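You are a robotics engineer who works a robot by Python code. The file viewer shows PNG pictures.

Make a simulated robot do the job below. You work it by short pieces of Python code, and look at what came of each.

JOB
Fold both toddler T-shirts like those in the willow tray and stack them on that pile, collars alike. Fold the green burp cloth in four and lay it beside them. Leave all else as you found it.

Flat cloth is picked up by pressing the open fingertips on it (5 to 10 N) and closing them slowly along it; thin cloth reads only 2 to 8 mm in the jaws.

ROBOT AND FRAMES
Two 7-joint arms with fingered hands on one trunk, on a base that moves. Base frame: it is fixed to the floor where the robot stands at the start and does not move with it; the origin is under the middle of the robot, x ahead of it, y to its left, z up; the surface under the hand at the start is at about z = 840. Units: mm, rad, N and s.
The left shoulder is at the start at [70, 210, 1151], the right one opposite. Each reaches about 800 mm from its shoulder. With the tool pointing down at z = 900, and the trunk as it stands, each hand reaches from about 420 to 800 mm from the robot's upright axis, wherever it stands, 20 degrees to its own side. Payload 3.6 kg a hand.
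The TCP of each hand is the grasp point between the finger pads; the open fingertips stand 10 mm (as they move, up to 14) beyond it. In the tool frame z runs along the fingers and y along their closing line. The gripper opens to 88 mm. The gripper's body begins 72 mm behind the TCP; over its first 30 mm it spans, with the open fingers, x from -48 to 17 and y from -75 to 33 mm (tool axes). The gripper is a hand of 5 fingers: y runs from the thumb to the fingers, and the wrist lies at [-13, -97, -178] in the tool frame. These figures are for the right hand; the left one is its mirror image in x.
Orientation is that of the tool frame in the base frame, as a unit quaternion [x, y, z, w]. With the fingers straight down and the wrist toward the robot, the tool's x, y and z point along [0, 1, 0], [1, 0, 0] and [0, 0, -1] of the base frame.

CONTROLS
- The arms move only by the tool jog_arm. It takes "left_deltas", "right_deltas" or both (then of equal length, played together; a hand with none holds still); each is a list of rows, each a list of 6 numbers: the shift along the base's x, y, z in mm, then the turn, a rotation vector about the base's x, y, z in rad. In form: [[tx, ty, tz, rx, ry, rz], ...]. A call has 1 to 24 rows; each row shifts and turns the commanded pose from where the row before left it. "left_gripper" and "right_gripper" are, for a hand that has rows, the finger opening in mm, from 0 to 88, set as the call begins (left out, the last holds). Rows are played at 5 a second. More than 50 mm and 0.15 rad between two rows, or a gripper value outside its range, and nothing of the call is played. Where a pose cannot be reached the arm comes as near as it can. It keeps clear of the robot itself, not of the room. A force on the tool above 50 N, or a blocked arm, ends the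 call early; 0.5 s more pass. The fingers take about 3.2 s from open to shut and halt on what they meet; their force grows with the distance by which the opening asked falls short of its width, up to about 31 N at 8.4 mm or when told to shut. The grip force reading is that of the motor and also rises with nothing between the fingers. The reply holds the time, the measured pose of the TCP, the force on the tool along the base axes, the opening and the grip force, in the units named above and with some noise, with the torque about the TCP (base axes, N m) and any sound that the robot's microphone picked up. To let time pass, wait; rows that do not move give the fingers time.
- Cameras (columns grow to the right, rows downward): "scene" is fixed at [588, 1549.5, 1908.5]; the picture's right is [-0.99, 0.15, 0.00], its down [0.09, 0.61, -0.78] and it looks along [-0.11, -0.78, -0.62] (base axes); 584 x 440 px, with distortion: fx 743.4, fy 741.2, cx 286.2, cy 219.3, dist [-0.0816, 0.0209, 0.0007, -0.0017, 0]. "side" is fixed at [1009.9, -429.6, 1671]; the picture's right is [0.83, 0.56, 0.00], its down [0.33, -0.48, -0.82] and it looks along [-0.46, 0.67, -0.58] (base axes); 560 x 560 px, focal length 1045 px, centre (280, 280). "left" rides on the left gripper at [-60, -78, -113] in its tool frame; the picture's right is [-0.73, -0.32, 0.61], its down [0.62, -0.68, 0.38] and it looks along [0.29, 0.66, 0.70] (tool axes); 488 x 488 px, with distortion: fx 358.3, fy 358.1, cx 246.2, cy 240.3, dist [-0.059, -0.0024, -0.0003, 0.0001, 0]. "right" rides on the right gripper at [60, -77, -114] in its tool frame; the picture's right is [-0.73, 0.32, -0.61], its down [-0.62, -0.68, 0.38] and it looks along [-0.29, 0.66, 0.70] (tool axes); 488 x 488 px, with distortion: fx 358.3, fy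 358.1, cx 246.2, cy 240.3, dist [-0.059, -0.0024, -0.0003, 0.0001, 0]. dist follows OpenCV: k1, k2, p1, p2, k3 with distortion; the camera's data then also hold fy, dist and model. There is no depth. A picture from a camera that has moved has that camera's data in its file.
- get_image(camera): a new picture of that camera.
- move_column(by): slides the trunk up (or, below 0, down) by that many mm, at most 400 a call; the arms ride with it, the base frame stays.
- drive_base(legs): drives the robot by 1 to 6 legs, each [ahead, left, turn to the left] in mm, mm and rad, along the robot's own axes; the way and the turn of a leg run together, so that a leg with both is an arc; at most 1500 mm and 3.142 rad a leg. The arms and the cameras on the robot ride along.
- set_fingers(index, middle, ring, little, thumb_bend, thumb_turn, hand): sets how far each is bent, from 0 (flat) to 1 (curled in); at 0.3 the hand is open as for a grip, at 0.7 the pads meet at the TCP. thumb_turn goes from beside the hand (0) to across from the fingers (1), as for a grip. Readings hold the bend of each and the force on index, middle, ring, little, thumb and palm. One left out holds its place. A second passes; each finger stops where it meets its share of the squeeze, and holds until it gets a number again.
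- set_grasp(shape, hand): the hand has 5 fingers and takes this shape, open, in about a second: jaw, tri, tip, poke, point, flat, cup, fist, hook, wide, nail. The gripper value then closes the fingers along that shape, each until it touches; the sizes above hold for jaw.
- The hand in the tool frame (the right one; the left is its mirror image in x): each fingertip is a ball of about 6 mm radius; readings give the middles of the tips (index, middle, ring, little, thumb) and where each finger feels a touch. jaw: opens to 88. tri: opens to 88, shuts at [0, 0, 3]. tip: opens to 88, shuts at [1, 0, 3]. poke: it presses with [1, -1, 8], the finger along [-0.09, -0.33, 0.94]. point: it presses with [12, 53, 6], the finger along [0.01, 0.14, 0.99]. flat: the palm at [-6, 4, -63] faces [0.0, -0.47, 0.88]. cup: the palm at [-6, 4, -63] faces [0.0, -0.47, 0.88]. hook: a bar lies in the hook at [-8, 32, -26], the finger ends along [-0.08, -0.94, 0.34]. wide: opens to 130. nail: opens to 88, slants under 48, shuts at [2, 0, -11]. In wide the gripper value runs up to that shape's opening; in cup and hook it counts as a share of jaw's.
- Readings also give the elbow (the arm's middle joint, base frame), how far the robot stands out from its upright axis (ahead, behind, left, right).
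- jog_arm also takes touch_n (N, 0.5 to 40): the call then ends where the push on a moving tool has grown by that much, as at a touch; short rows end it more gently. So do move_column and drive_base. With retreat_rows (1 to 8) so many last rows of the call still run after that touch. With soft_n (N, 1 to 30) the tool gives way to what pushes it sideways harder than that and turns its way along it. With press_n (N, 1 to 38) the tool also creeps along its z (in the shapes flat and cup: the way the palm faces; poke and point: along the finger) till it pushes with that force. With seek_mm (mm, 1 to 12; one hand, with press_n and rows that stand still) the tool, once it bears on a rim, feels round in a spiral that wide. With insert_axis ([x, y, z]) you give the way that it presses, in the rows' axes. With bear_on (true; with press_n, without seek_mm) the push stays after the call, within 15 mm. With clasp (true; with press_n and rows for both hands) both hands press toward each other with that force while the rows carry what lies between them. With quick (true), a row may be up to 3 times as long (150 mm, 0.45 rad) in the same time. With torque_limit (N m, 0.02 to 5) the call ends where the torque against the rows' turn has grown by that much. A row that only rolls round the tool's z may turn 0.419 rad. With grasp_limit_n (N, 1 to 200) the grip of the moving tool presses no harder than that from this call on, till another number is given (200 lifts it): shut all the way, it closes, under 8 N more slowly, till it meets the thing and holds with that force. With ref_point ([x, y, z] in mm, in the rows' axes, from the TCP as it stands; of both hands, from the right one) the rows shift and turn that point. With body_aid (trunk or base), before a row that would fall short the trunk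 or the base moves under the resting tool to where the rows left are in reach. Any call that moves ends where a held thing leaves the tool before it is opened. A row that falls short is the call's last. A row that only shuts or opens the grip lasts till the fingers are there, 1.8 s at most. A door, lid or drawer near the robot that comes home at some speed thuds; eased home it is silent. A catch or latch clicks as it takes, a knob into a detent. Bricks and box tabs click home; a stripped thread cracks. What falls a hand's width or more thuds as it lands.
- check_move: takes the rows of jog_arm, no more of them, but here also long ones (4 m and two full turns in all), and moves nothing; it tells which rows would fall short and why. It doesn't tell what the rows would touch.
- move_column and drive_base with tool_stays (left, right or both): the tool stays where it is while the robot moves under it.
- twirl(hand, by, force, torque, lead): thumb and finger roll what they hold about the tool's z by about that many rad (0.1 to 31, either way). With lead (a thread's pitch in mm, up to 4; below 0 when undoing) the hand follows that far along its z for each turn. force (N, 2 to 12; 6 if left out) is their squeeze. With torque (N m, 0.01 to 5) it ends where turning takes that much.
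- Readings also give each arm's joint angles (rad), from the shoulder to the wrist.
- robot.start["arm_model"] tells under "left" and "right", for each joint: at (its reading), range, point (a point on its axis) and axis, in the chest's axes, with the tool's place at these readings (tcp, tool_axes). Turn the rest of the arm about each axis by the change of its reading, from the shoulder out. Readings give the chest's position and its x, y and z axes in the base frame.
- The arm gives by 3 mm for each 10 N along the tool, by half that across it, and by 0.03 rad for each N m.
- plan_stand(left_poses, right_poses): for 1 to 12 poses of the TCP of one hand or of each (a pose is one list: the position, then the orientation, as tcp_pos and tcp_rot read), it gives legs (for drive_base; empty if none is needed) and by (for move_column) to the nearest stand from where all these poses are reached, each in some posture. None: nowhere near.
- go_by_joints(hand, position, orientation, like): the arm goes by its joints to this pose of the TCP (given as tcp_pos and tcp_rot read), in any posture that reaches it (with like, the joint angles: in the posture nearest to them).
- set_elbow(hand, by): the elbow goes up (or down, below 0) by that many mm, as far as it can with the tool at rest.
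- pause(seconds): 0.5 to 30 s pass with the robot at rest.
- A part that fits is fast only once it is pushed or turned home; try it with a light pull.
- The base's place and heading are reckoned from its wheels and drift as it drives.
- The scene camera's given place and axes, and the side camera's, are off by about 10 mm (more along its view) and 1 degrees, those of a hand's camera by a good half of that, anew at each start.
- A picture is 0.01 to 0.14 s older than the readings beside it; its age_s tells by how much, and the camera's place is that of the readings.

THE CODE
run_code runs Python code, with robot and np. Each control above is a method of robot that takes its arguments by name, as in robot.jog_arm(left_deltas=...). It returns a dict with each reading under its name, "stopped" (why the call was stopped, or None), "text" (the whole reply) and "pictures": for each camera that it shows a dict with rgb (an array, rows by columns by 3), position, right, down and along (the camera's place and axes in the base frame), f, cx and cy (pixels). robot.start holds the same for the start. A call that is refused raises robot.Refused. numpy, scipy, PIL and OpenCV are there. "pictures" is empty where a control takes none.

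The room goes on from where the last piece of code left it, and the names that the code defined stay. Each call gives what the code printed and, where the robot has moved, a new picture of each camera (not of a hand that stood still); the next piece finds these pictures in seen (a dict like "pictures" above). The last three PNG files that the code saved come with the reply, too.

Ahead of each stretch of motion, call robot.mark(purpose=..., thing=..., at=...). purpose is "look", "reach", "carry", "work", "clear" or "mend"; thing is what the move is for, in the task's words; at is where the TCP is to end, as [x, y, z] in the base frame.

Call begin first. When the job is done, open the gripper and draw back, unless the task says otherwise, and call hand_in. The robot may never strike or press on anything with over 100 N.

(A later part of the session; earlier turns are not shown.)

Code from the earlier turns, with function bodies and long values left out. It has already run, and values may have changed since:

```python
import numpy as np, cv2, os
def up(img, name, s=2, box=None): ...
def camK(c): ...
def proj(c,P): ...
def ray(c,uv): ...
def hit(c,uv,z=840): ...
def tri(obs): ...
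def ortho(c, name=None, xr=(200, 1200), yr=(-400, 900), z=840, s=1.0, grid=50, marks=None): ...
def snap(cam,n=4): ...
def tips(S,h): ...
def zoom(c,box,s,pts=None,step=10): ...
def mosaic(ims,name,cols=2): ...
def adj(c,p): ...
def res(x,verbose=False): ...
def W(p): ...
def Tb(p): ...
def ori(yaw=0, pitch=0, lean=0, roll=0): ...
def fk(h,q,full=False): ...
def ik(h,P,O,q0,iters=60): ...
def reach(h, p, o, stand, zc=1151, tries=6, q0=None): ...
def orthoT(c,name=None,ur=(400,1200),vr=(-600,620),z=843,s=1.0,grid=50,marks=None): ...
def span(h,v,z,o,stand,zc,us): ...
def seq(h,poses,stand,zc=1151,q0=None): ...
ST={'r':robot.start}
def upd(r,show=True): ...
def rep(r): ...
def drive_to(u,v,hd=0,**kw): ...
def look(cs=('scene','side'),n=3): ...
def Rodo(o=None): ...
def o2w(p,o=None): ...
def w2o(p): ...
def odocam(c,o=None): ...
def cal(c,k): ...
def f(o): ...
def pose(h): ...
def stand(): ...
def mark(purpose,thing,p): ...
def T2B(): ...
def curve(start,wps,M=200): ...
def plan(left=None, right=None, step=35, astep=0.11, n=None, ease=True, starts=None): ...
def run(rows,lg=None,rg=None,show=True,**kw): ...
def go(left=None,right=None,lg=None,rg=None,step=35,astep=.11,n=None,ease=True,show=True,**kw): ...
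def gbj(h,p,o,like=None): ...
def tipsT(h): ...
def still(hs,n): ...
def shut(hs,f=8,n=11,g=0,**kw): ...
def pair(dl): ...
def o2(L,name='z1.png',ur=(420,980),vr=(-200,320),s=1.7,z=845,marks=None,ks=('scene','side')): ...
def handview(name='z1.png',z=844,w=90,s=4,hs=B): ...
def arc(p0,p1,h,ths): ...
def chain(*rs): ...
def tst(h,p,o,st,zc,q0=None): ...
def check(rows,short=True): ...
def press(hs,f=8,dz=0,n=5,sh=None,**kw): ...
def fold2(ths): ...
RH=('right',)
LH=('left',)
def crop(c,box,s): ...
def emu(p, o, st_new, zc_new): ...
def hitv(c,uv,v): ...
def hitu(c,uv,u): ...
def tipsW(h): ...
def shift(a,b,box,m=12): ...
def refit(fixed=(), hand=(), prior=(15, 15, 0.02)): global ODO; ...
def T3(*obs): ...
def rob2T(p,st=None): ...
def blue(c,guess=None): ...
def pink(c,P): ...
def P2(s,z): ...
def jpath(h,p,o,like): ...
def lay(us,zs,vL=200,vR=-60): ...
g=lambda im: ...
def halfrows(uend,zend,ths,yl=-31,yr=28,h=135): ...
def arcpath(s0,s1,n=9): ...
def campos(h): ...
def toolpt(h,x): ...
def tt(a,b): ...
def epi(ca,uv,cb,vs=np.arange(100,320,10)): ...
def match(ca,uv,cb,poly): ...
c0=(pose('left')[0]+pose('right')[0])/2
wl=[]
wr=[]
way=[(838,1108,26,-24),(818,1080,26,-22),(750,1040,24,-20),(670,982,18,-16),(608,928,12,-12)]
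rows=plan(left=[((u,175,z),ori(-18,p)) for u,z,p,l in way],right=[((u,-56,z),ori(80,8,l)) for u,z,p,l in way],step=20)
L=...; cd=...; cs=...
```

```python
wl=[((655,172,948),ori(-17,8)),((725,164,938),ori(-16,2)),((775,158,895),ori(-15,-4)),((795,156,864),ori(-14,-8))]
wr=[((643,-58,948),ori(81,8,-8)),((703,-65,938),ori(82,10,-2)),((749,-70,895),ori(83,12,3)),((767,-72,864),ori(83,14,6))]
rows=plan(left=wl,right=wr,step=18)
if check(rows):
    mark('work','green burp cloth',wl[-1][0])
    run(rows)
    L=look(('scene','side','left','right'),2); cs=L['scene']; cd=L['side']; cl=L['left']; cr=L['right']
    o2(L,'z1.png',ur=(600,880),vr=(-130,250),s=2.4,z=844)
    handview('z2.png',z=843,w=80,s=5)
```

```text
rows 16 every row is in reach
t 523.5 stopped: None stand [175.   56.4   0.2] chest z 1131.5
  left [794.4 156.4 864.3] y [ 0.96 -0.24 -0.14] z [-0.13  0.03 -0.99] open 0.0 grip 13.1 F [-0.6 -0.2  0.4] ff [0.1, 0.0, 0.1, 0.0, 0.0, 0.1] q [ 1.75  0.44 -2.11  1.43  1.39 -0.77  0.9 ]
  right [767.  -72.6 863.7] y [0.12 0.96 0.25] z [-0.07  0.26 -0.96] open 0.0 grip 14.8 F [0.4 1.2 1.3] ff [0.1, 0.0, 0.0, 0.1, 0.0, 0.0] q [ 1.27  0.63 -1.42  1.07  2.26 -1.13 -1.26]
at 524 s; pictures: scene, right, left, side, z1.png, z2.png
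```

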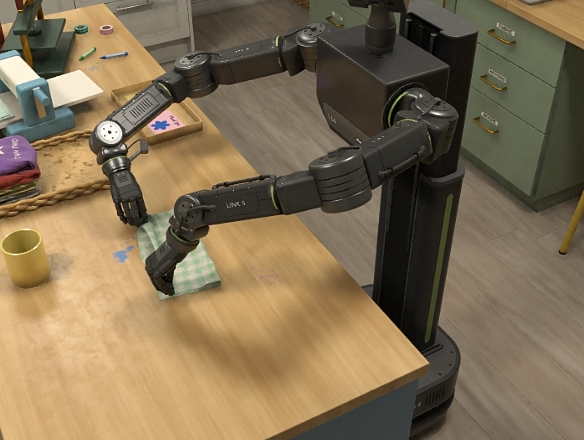

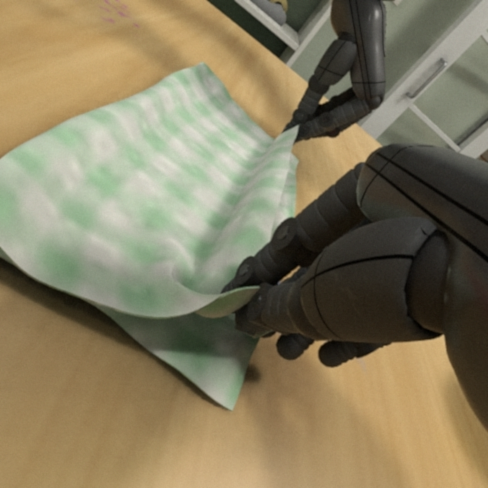

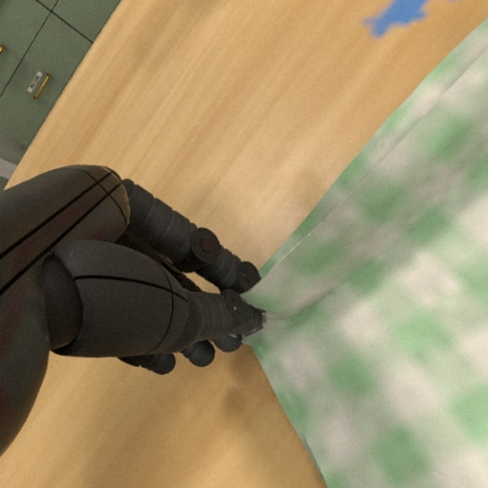

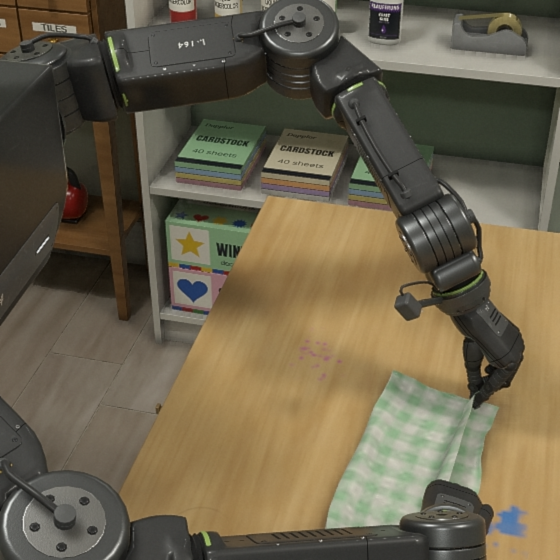

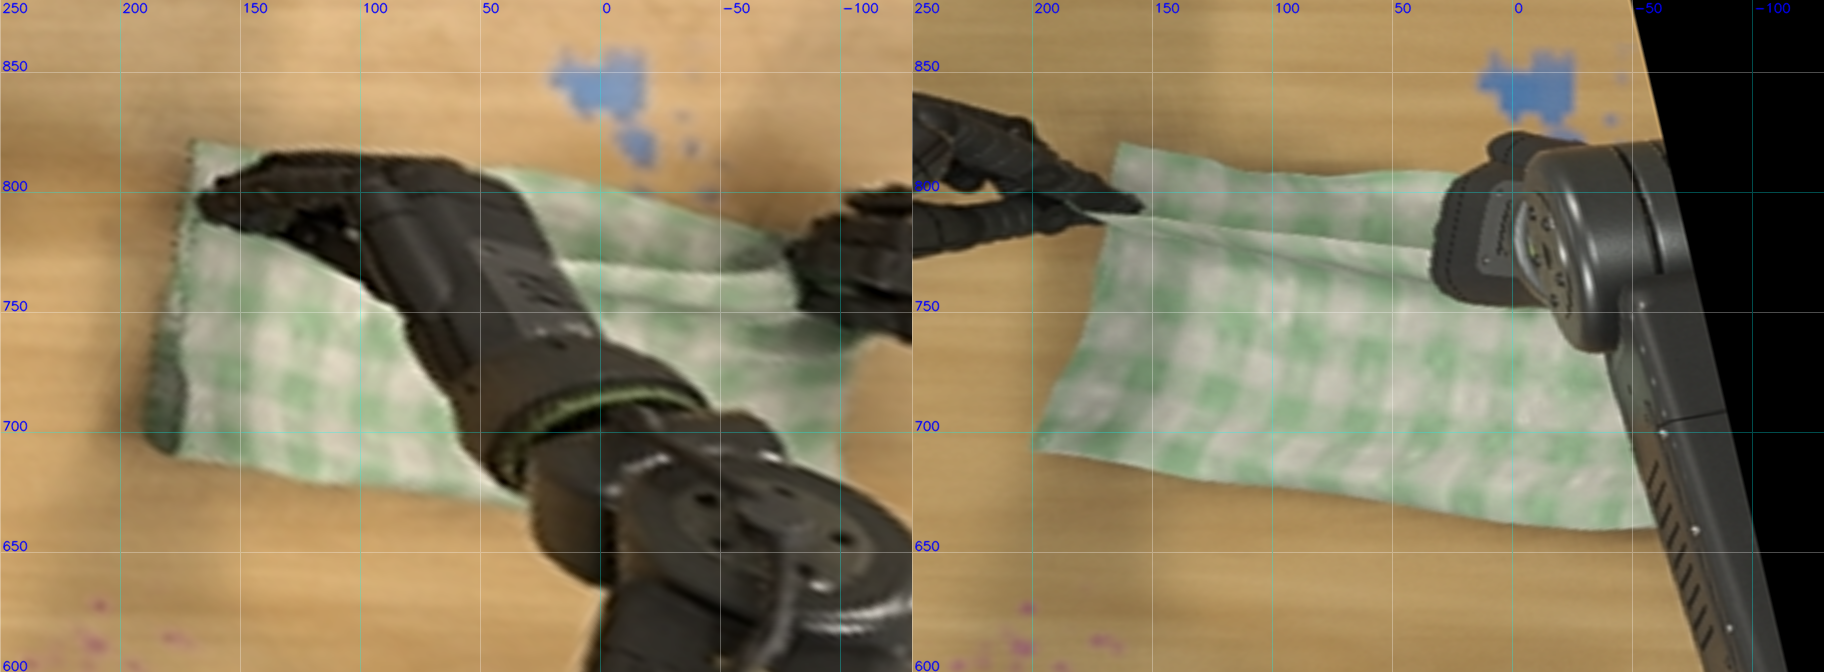

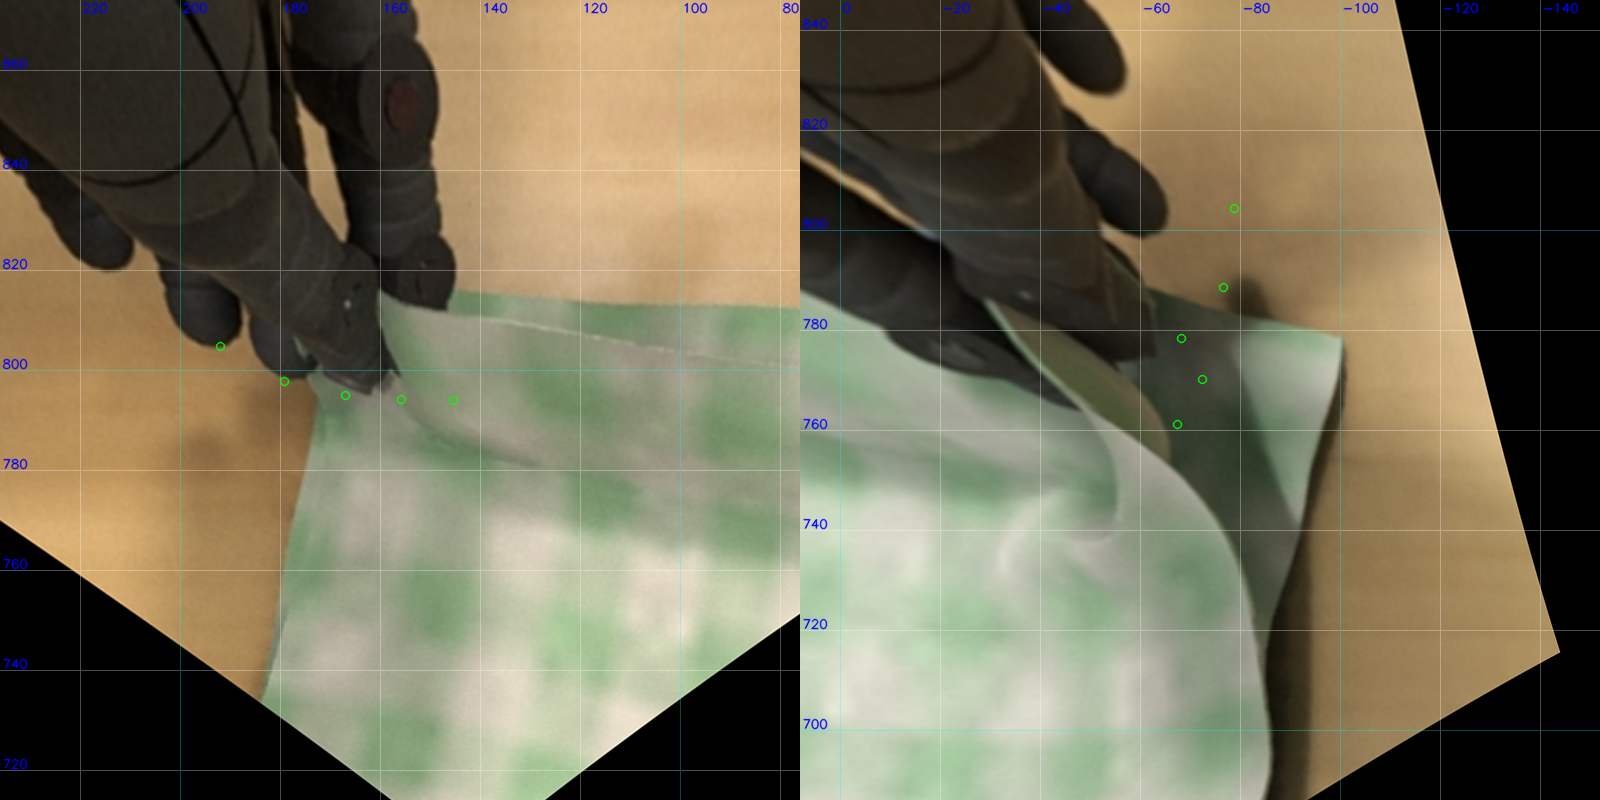

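```python
oL1=ori(-14,-8); oR1=ori(83,14,6)
r1=plan(left=[((806,156,862),oL1)],right=[((770,-85,863),oR1)],n=5,ease=False)
r2=plan(left=[((826,157,870),oL1),((830,185,920),ori(-12,-2))],right=[((774,-104,872),oR1),((765,-100,920),ori(83,8,2))],step=18,ease=False,
        starts={'left':(np.array([806,156,862.]),oL1),'right':(np.array([770,-85,863.]),oR1)})
rows=chain(r1,r2)
if check(rows):
    mark('clear','green burp cloth',(765,-100,920))
    run(rows,lg=32,rg=34)
    L=look(('scene','side','left','right'),2); cs=L['scene']; cd=L['side']; cl=L['left']; cr=L['right']
    o2(L,'z1.png',ur=(600,880),vr=(-130,250),s=2.4,z=844)
```

```text
rows 10 every row is in reach
t 526.9 stopped: None stand [175.   56.4   0.2] chest z 1132.8
  left [830.5 184.4 919.6] y [ 0.98 -0.21 -0.04] z [-0.04  0.01 -1.  ] open 32.8 grip 0.0 F [-0.1 -0.5 -0.3] ff [0.0, 0.0, 0.0, 0.0, 0.0, 0.0] q [ 1.83  0.49 -2.09  1.39  1.41 -0.76  0.83]
  right [765.2 -99.3 920. ] y [0.11 0.98 0.14] z [-0.03  0.14 -0.99] open 34.3 grip 0.0 F [0.2 1.2 0.9] ff [0.0, 0.1, 0.0, 0.0, 0.0, 0.0] q [ 1.42  0.72 -1.47  1.22  2.17 -1.15 -1.12]
at 527 s; pictures: scene, right, left, side, z1.png
```

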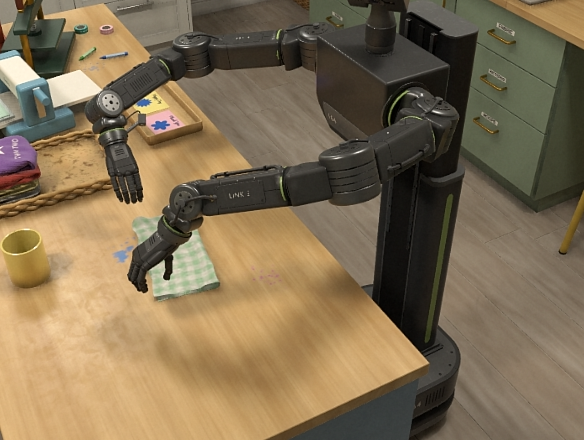

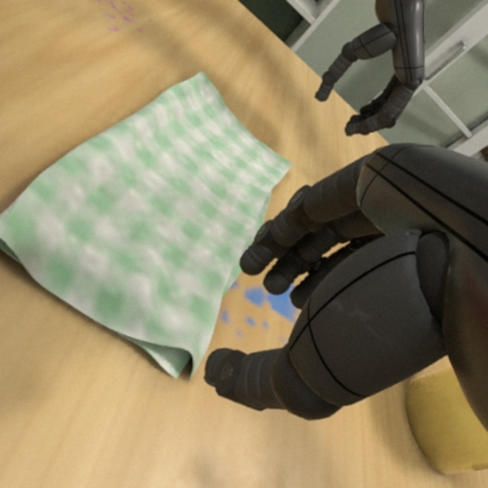

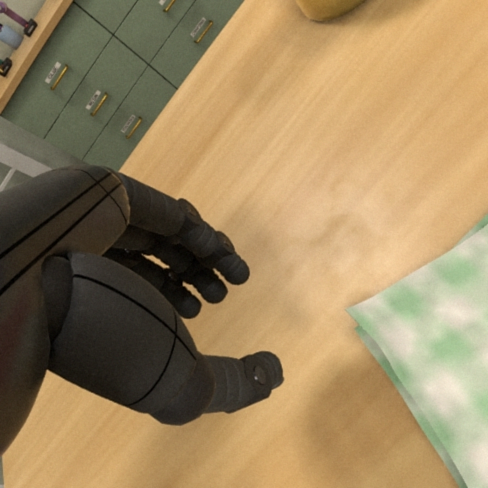

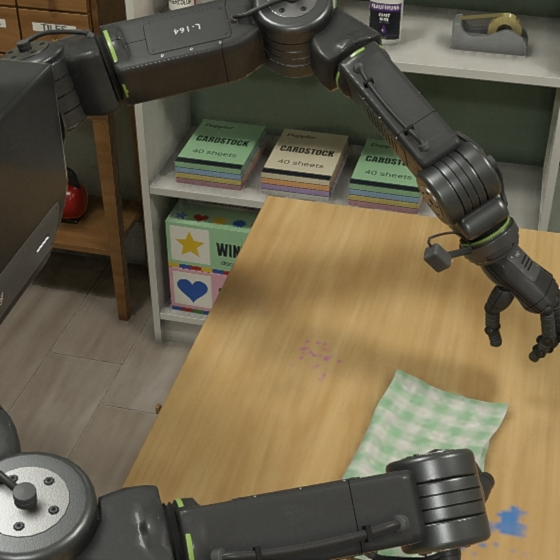

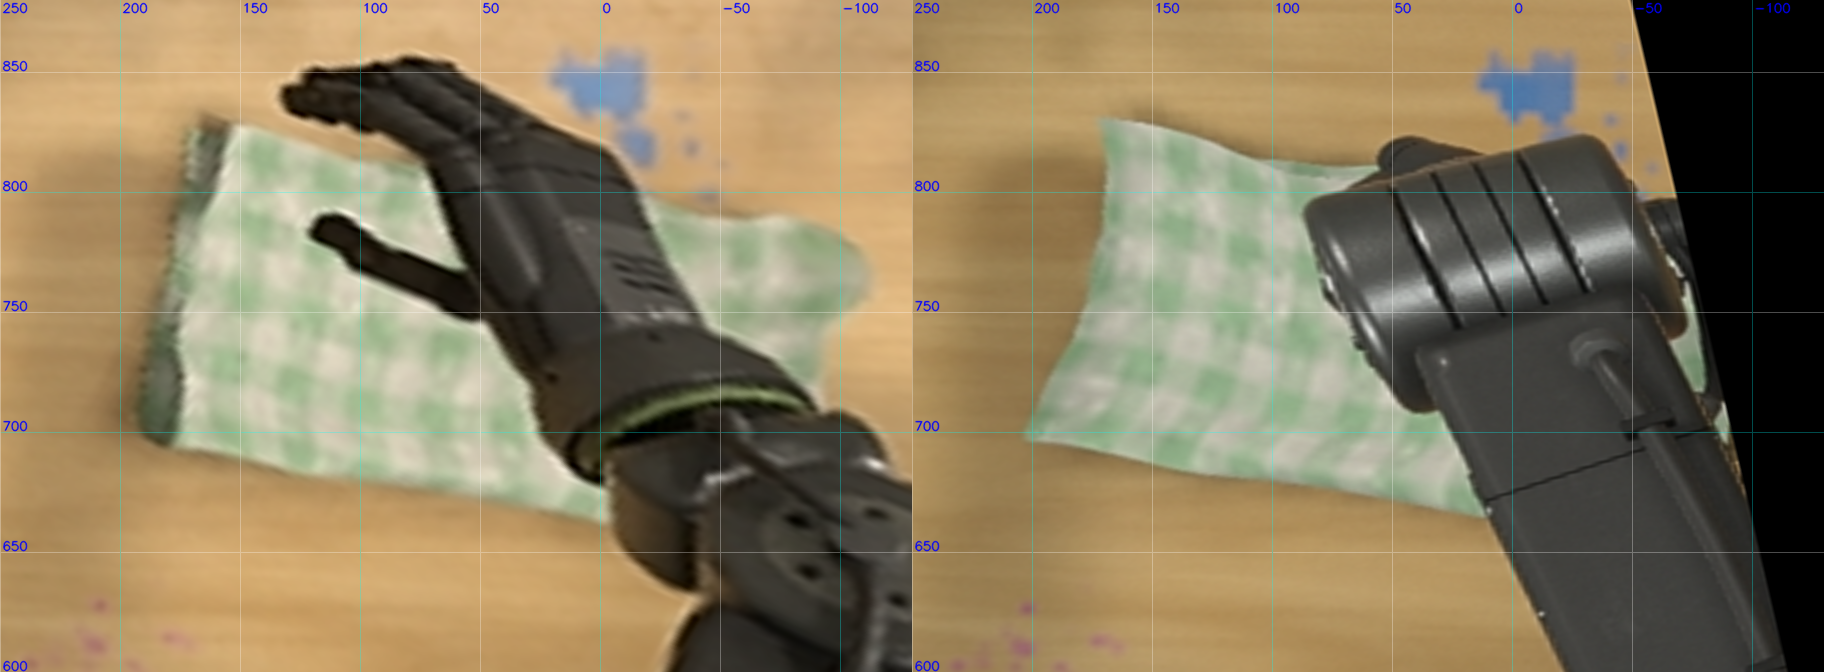

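```python
import inspect
print(pose('left'),pose('right'),stand())
```

```text
(array([830.50731476, 184.44205823, 919.6       ]), Rotation.from_matrix(array([[ 0.20819536,  0.97744735, -0.03537478],
                            [ 0.97808427, -0.20796912,  0.01000009],
                            [ 0.0024177 , -0.03668149, -0.99932408]]))) (array([765.17722236, -99.25527878, 920.        ]), Rotation.from_matrix(array([[-0.99318973,  0.11373443, -0.0252715 ],
                            [ 0.10917837,  0.98426866,  0.13890747],
                            [ 0.0406725 ,  0.13520237, -0.98998286]]))) (np.float64(175.02374881378734), np.float64(56.36261111917317), np.float64(0.1537356330412982))
at 527 s; pictures: none, as the robot has not moved
```

```python
L=look(('scene','side','left','right'),3)
mosaic([orthoT(L[k],None,(600,900),(-160,260),844,2.0,20) for k in ('scene','side','left','right')],'z6.png',2)
mosaic([L[k]['rgb'] for k in ('scene','side','left','right')],'z7.png',2)
```

```text
at 527 s; pictures: z6.png, z7.png
```

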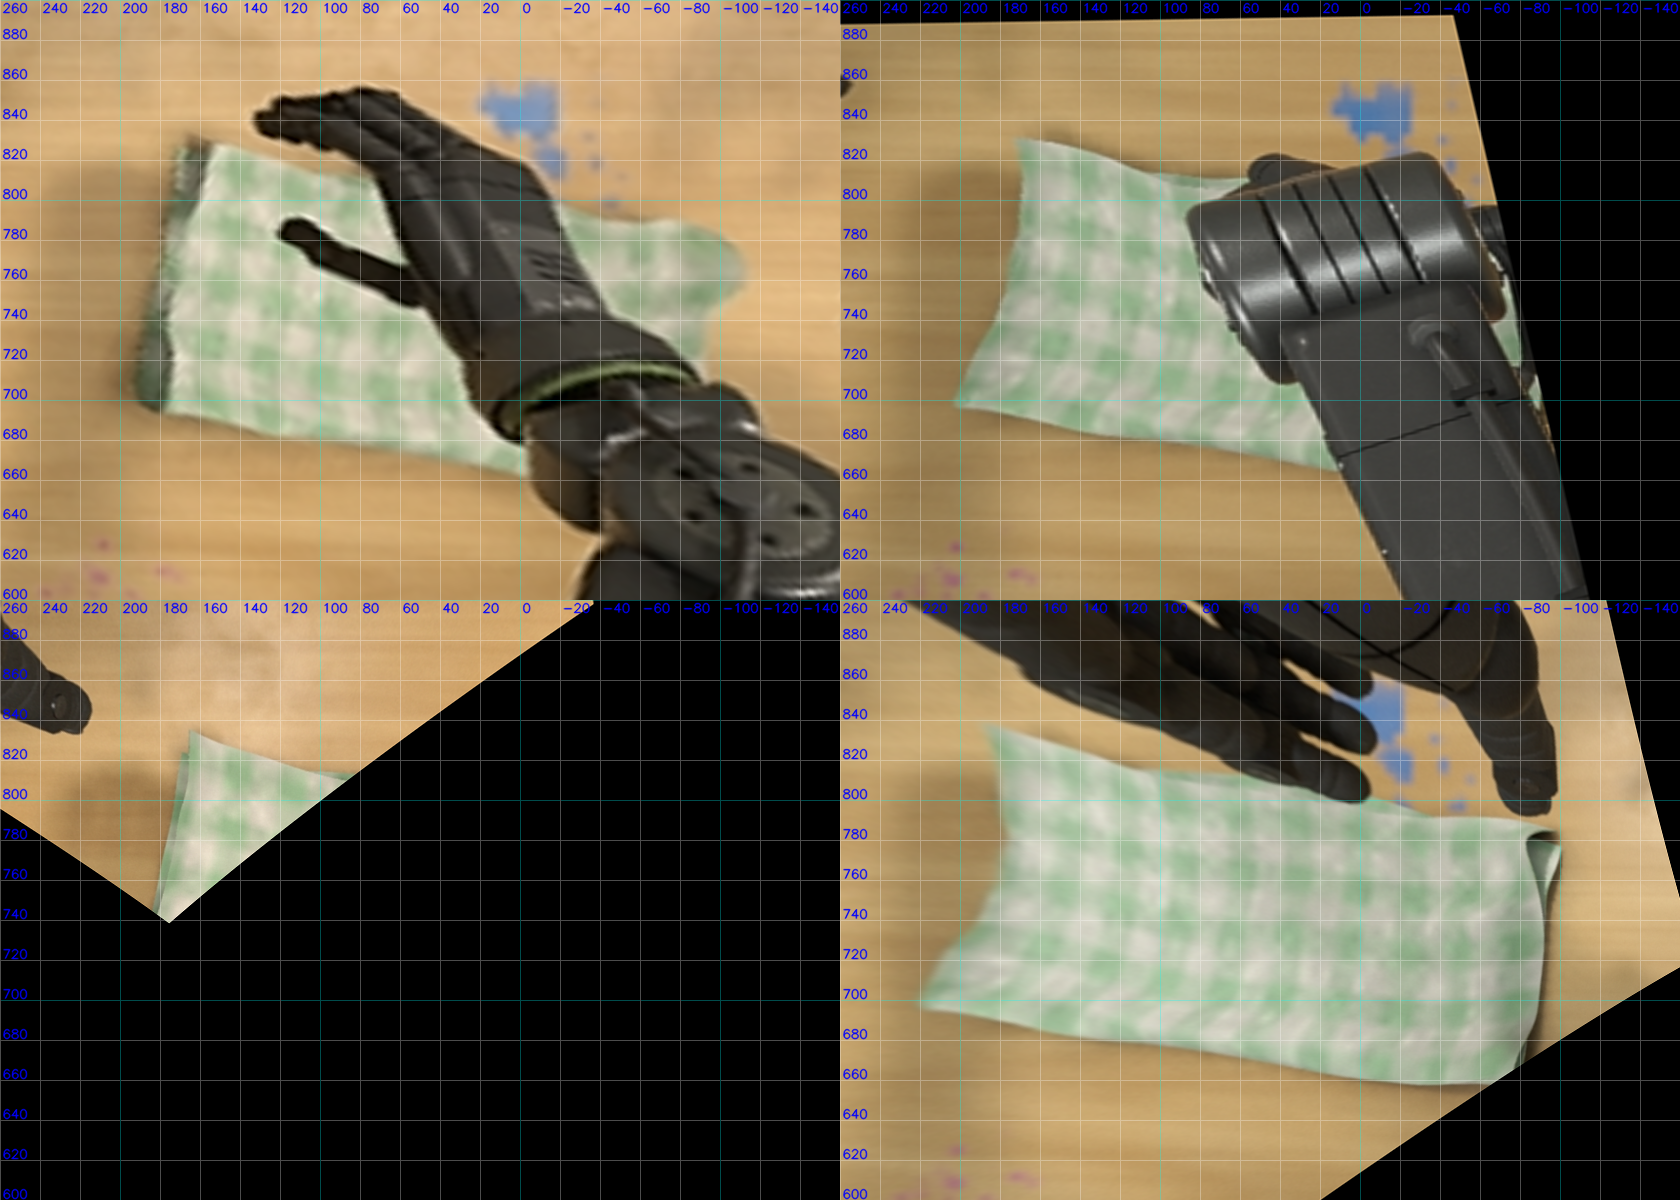

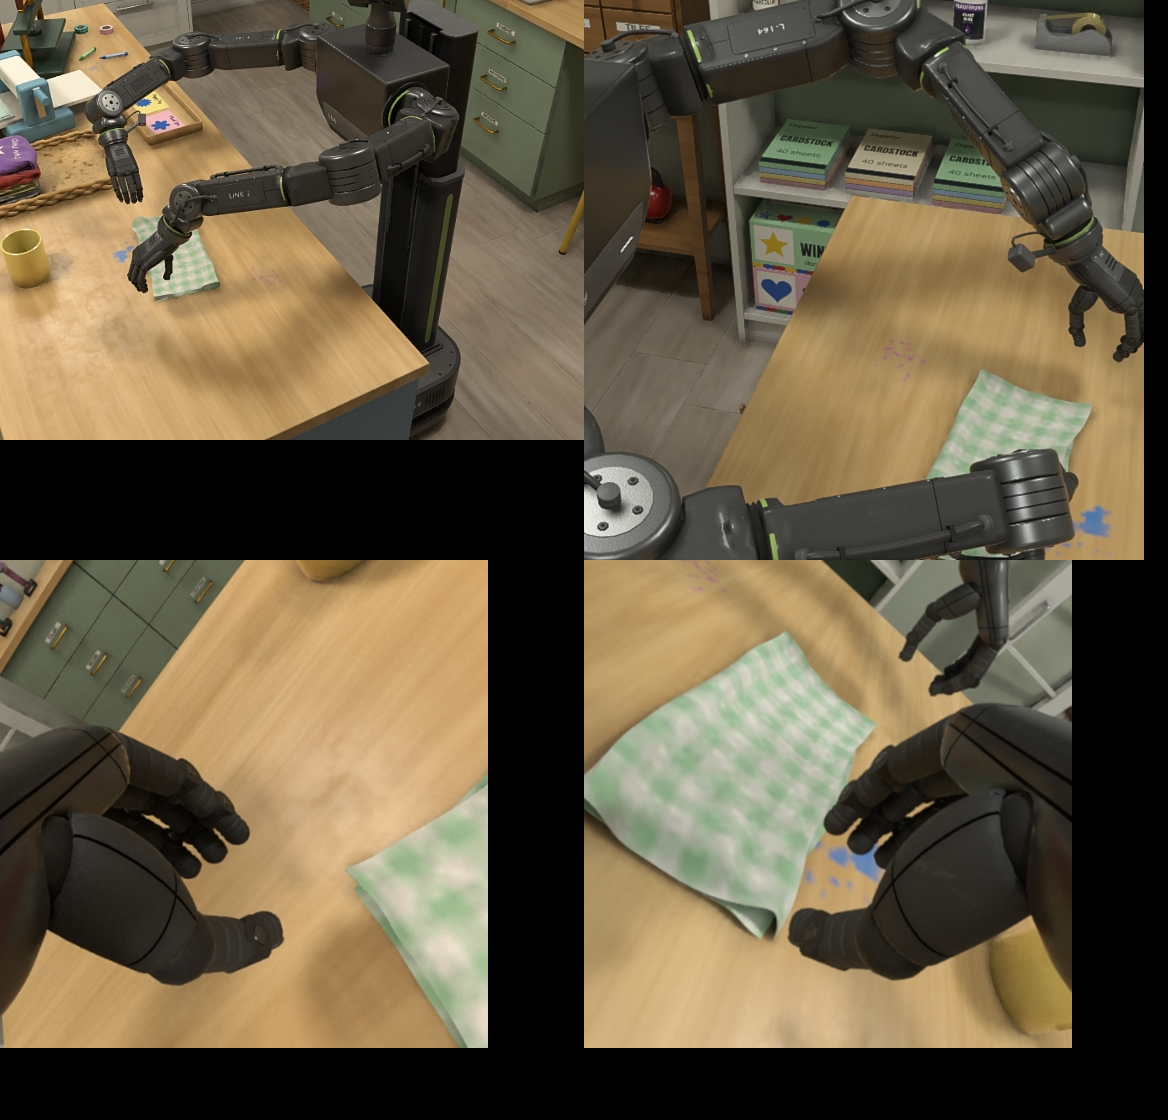

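```python
mosaic([zoom(L['right'],(60,290,240,400),6,step=20),zoom(L['scene'],(110,195,230,310),6,step=20)],'z8.png',2)
```

```text
at 527 s; pictures: none, as the robot has not moved
```

View /workdir/runs/start0/z8.png

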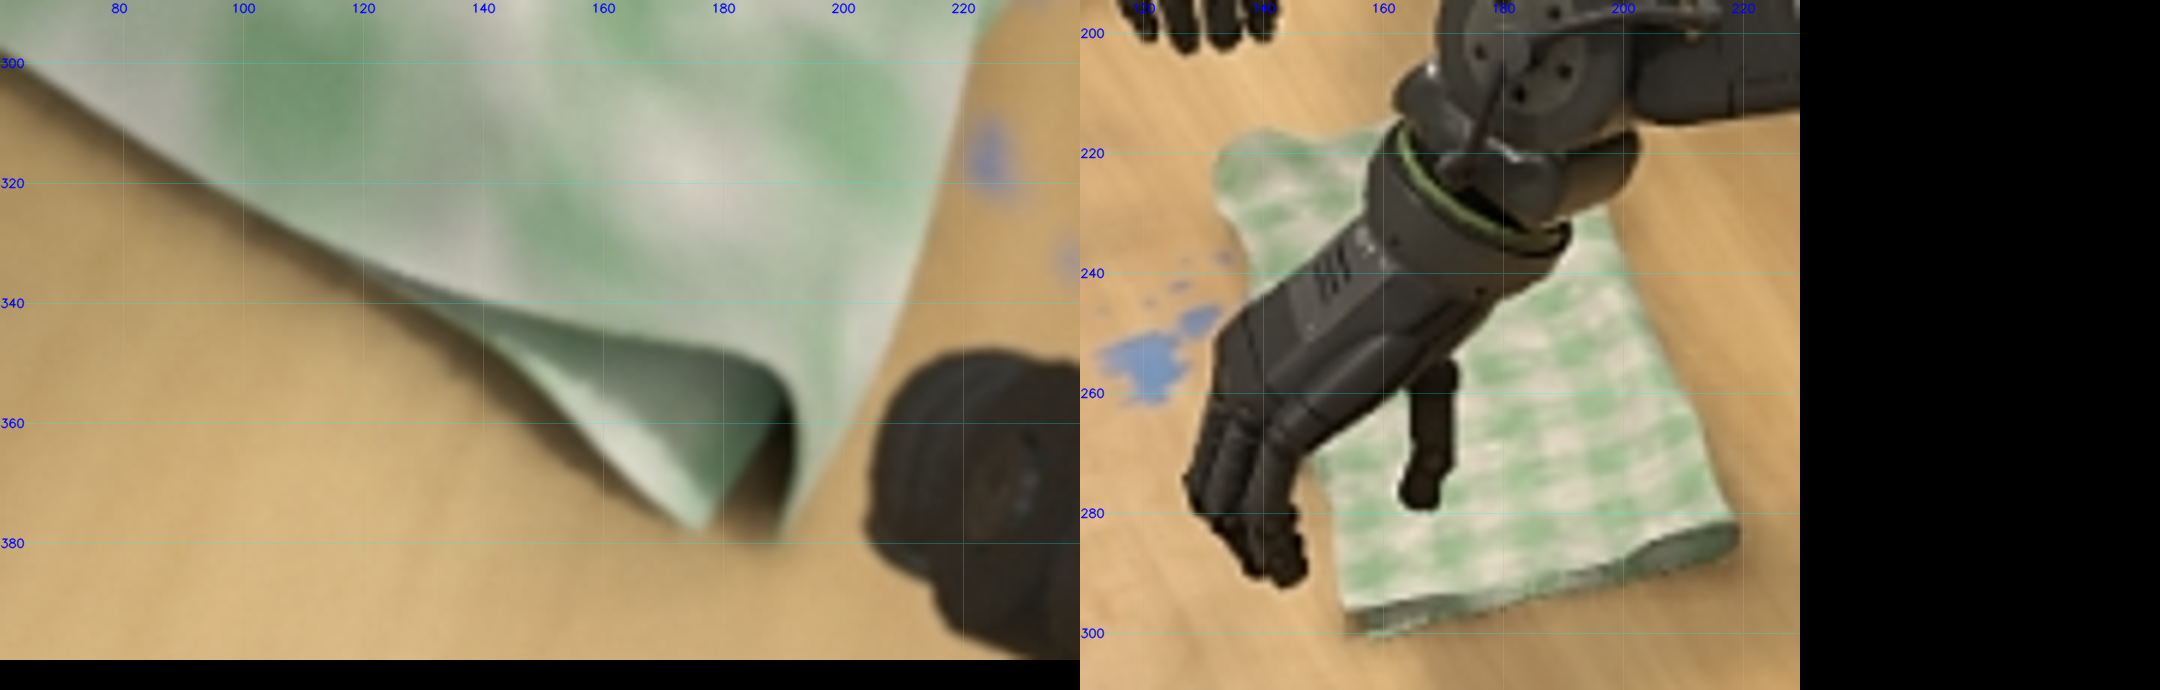

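```python
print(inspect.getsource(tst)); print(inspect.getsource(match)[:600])
print('FL top',T3((L['left'],(347,311)),(L['right'],(291,166)),(L['scene'],(153.5,296)),(L['side'],(508,405))))
print('NL',T3((L['right'],(201,73)),(L['scene'],(217,281.5)),(L['side'],(398,372))))
print('FR top',Tb(hit(L['right'],[(189,380),(176,377),(0,242),(0,222)],842)).round())
rows=plan(left=[((770,230,965),ori(-22,0)),((670,290,1000),ori(-35,0))],right=[((745,0,905),ori(82,3,1)),((736,45,872),ori(81,0))],step=30)
check(rows)
st=stand()
for p,o in [((736,45,851),ori(81,0)),((736,45,1020),ori(70,0)),((900,-388,1000),ori(0,30)),((900,-388,965),ori(0,30)),((850,-388,900),ori(0,20)),((790,-388,860),ori(0,8))]:
    print(p,tst('right',p,o,st,1132))
```

```text
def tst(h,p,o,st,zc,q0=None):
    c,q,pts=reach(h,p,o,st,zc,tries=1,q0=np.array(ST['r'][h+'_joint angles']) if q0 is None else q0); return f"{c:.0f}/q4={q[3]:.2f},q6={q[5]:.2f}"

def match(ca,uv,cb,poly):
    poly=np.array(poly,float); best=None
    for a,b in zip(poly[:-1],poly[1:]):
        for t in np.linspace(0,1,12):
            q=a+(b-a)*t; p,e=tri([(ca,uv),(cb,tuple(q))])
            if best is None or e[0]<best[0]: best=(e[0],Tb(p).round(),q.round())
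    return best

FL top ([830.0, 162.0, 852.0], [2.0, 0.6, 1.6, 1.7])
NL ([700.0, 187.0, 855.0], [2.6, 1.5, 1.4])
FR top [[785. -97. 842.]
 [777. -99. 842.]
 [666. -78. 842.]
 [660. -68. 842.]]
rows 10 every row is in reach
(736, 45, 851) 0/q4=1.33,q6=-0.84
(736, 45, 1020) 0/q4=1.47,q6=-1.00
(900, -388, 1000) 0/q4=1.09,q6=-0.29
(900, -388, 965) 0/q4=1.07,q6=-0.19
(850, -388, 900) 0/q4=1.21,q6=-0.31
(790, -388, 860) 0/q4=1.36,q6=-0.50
at 527 s; pictures: scene, side
```

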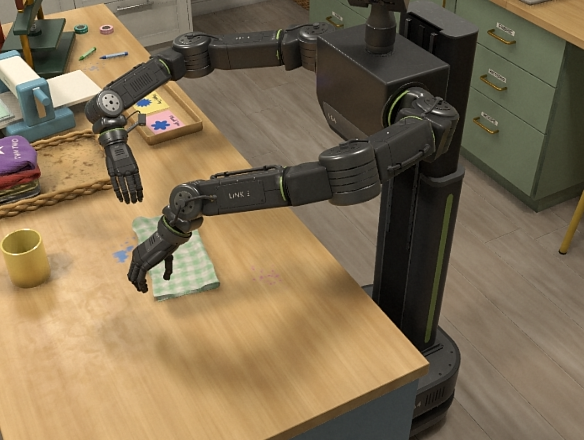

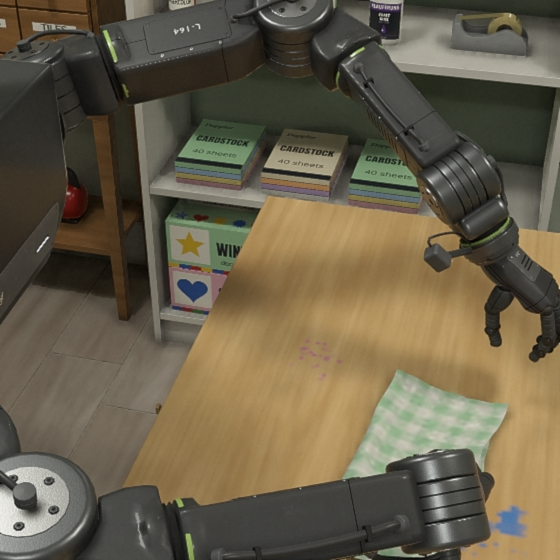

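```python
mark('reach','green burp cloth',(737,45,851))
rows=plan(left=[((770,230,965),ori(-22,0)),((670,290,1000),ori(-35,0))],right=[((746,0,905),ori(82,3,1)),((737,45,872),ori(81,0))],step=30)
run(rows,rg=40)
L=look(('scene','side','left','right'),3)
mosaic([orthoT(L[k],None,(600,900),(-160,260),846,2.0,20,marks=tipsT('right')) for k in ('scene','side','left','right')],'z6.png',2)
```

```text
t 530.0 stopped: None stand [175.   56.4   0.2] chest z 1132.3
  left [ 669.5  291.2 1000.2] y [ 0.82 -0.58  0.  ] z [ 0. -0. -1.] open 32.8 grip 0.1 F [-0.4 -0.7 -0.2] ff [0.1, 0.0, 0.0, 0.0, 0.0, 0.1] q [ 2.11  1.2  -2.04  2.05  1.61 -0.88  0.23]
  right [736.5  46.4 872.3] y [0.16 0.99 0.  ] z [ 0.  0. -1.] open 39.4 grip 0.1 F [0.2 0.8 0.8] ff [0.0, 0.0, 0.0, 0.0, 0.0, 0.1] q [ 1.46  0.47 -1.66  1.38  1.88 -0.86 -0.65]
at 530 s; pictures: scene, right, left, side, z6.png
```

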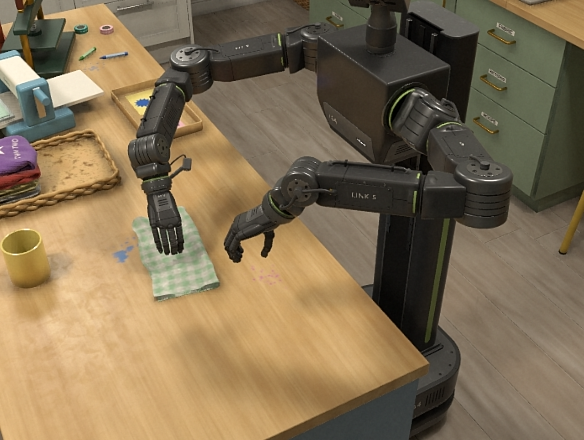

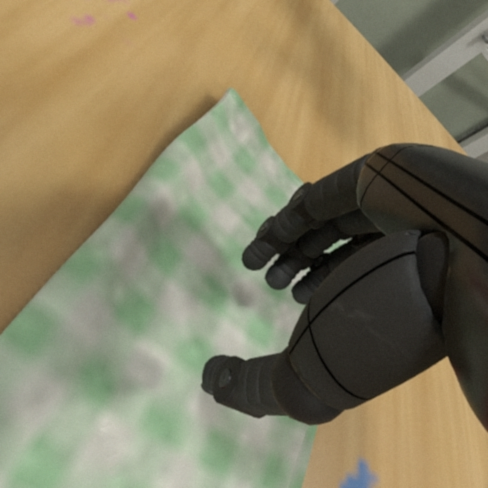

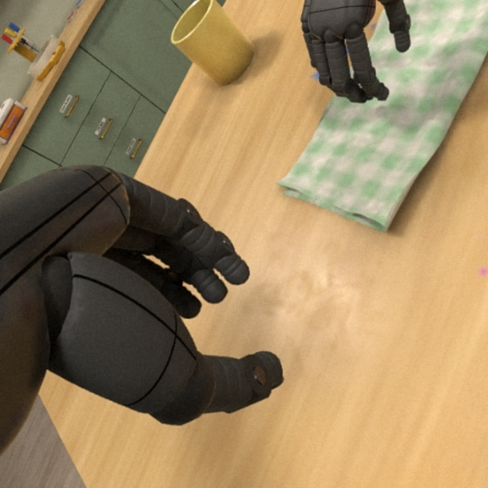

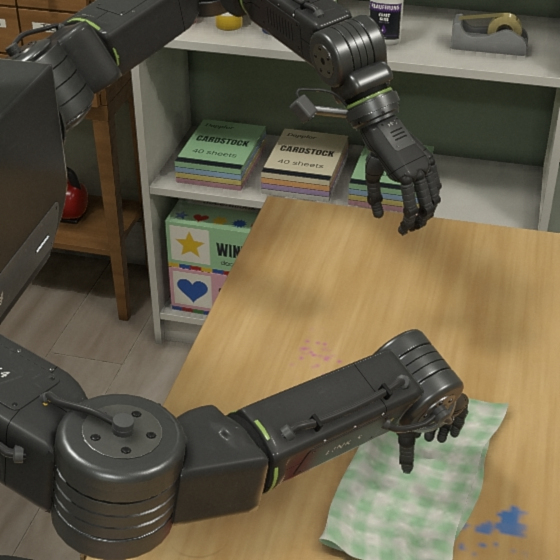

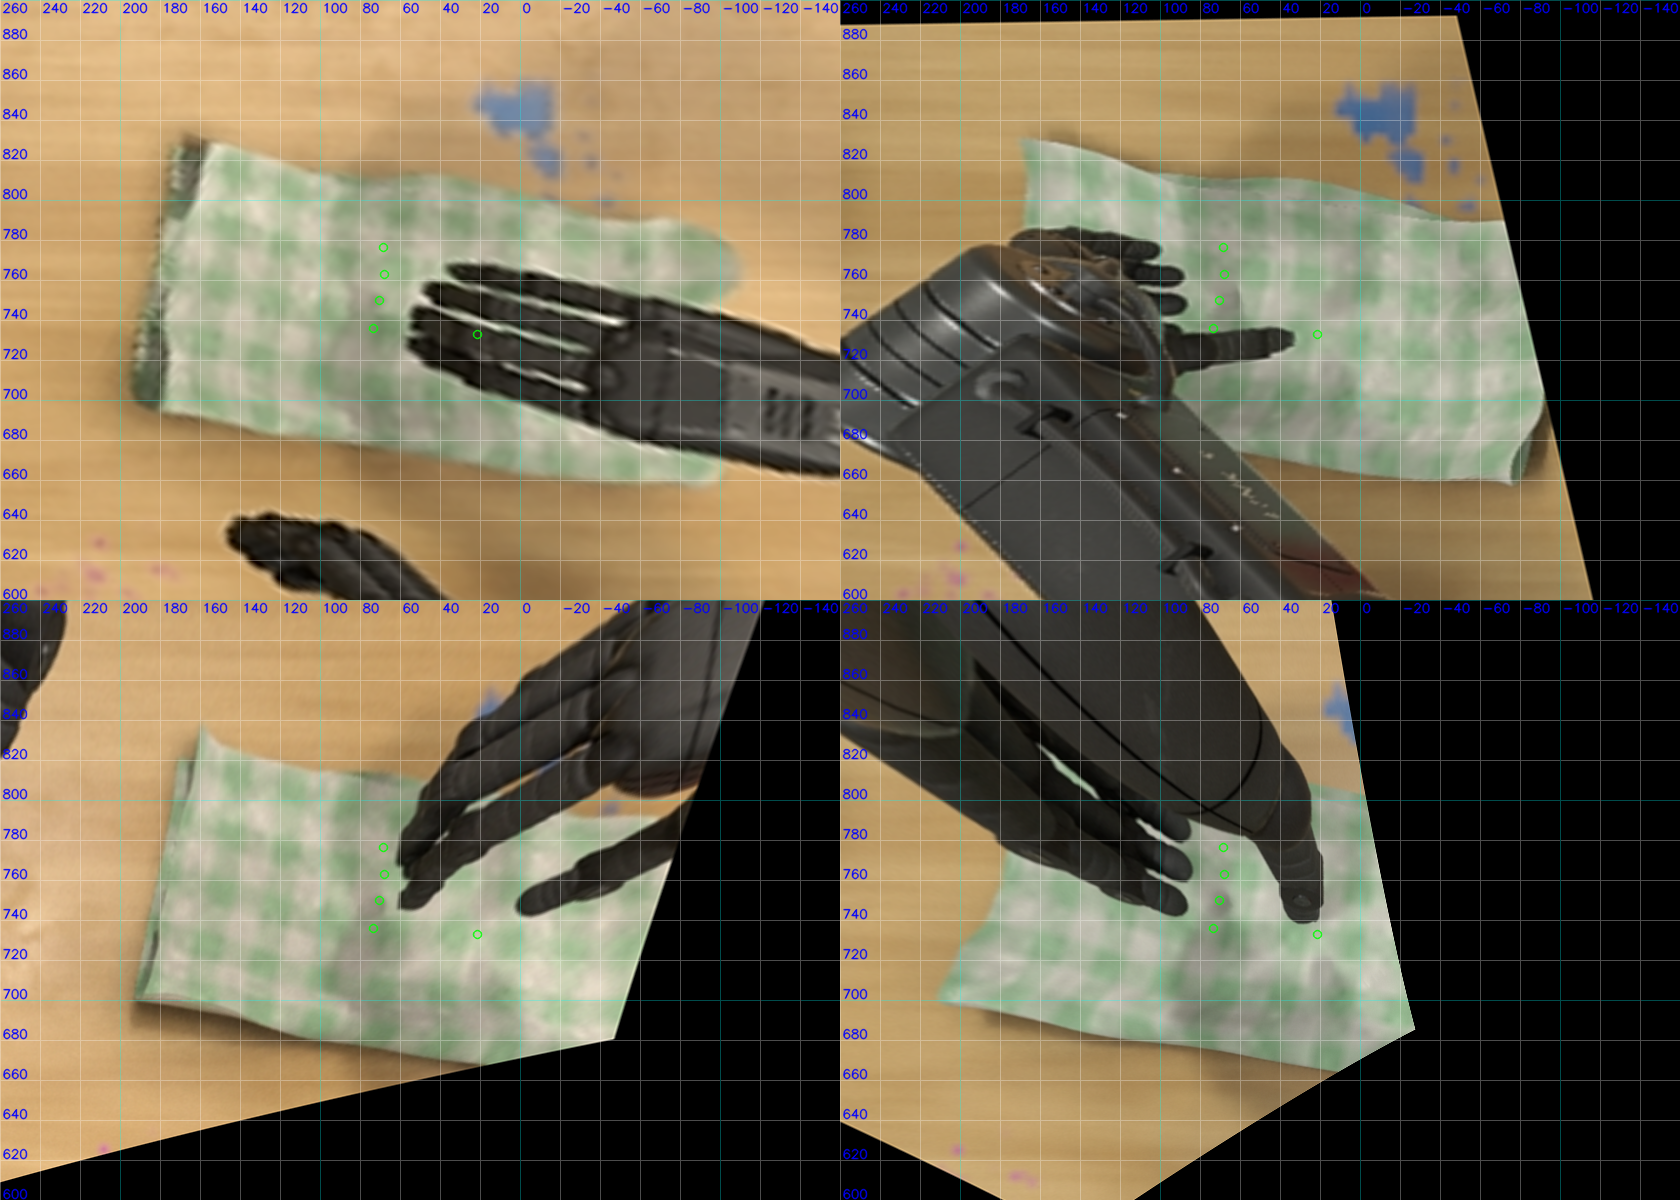

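```python
r=press(RH,7,19,6,sh={'right':(0,-1.5)}); rep(r)
if r['right_force'][2]>4 if 'right_force' in r else False:
    mark('work','green burp cloth',(737,45,851))
    r=shut(RH,7,8,grasp_limit_n=14); rep(r)
else: print([k for k in r if 'force' in k])
print({k:r[k] for k in r if 'tip' in k and 'right' in k})
```

```text
t 531.7 stopped: None stand [175.   56.4   0.2] chest z 1132.3
  left [ 669.3  291.1 1000.3] y [ 0.82 -0.58  0.  ] z [ 0. -0. -1.] open 32.8 grip 0.1 F [-0.  -0.6 -0.5] ff [0.0, 0.0, 0.0, 0.0, 0.0, 0.1] q [ 2.11  1.2  -2.04  2.05  1.61 -0.88  0.23]
  right [737.2  44.8 856.9] y [0.16 0.99 0.  ] z [ 0.  0. -1.] open 39.4 grip 0.2 F [0.3 1.2 1.6] ff [0.1, 0.0, 0.1, 0.0, 0.0, 0.0] q [ 1.43  0.46 -1.66  1.36  1.87 -0.85 -0.68]
t 531.7 stopped: None stand [175.   56.4   0.2] chest z 1132.3
  left [ 669.3  291.1 1000.3] y [ 0.82 -0.58  0.  ] z [ 0. -0. -1.] open 32.8 grip 0.1 F [-0.  -0.6 -0.5] ff [0.0, 0.0, 0.0, 0.0, 0.0, 0.1] q [ 2.11  1.2  -2.04  2.05  1.61 -0.88  0.23]
  right [737.2  44.8 856.9] y [0.16 0.99 0.  ] z [ 0.  0. -1.] open 39.4 grip 0.2 F [0.3 1.2 1.6] ff [0.1, 0.0, 0.1, 0.0, 0.0, 0.0] q [ 1.43  0.46 -1.66  1.36  1.87 -0.85 -0.68]
['left_ft_force', 'left_mean force', 'left_grasp_force', 'left_finger forces', 'right_ft_force', 'right_mean force', 'right_grasp_force', 'right_finger forces']
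{'right_fingertips': [[4.8, 26.6, 2.7], [-9.3, 25.5, 3.3], [-22.8, 25.2, -0.2], [-35.9, 28.1, -10.7], [-0.2, -25.4, 2.1]]}
at 532 s; pictures: scene, right, side
```

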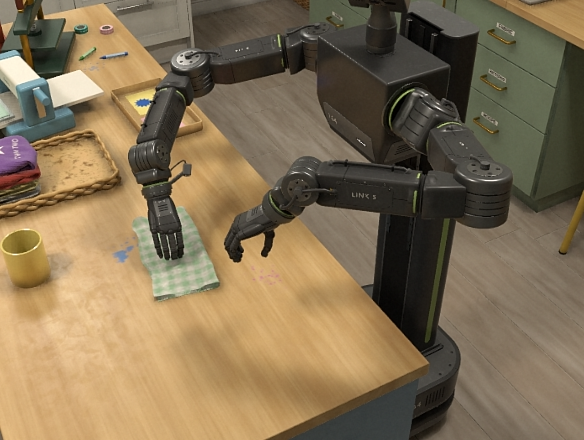

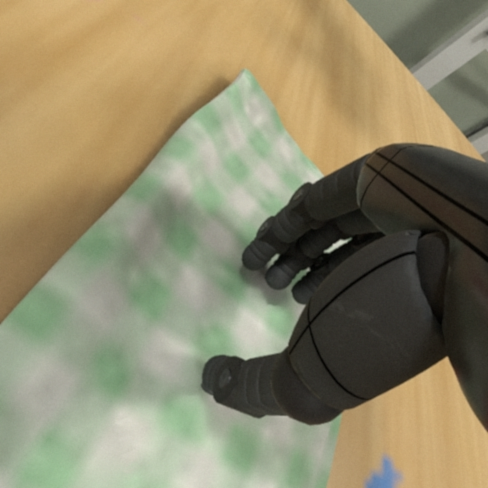

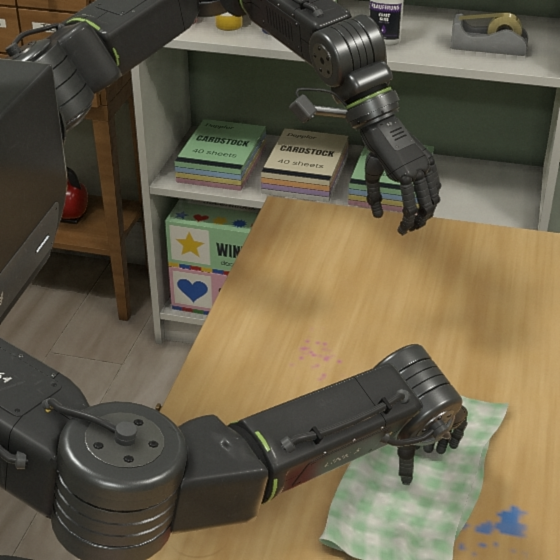

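```python
r=press(RH,7,3,5)
if r['right_ft_force'][2]>4:
    mark('work','green burp cloth',(737,45,851))
    r=shut(RH,7,8,grasp_limit_n=14); rep(r)
print(r['right_fingertips'])
```

```text
t 532.9 stopped: None stand [175.   56.4   0.2] chest z 1132.4
  left [ 669.2  291.1 1000.3] y [ 0.82 -0.58  0.01] z [ 0.01 -0.   -1.  ] open 32.8 grip 0.0 F [ 0.  -0.4  0. ] ff [0.1, 0.1, 0.0, 0.0, 0.0, 0.0] q [ 2.11  1.2  -2.04  2.05  1.61 -0.88  0.23]
  right [736.9  45.  850.8] y [0.16 0.99 0.  ] z [ 0.  0. -1.] open 39.4 grip 0.0 F [0.1 0.4 2.8] ff [0.1, 0.0, 0.1, 0.0, 0.0, 0.1] q [ 1.42  0.46 -1.66  1.35  1.86 -0.84 -0.68]
[[4.8, 26.6, 2.7], [-9.3, 25.5, 3.3], [-22.8, 25.2, -0.2], [-35.9, 28.1, -10.7], [-0.2, -25.4, 2.1]]
at 533 s; pictures: scene, right, side
```

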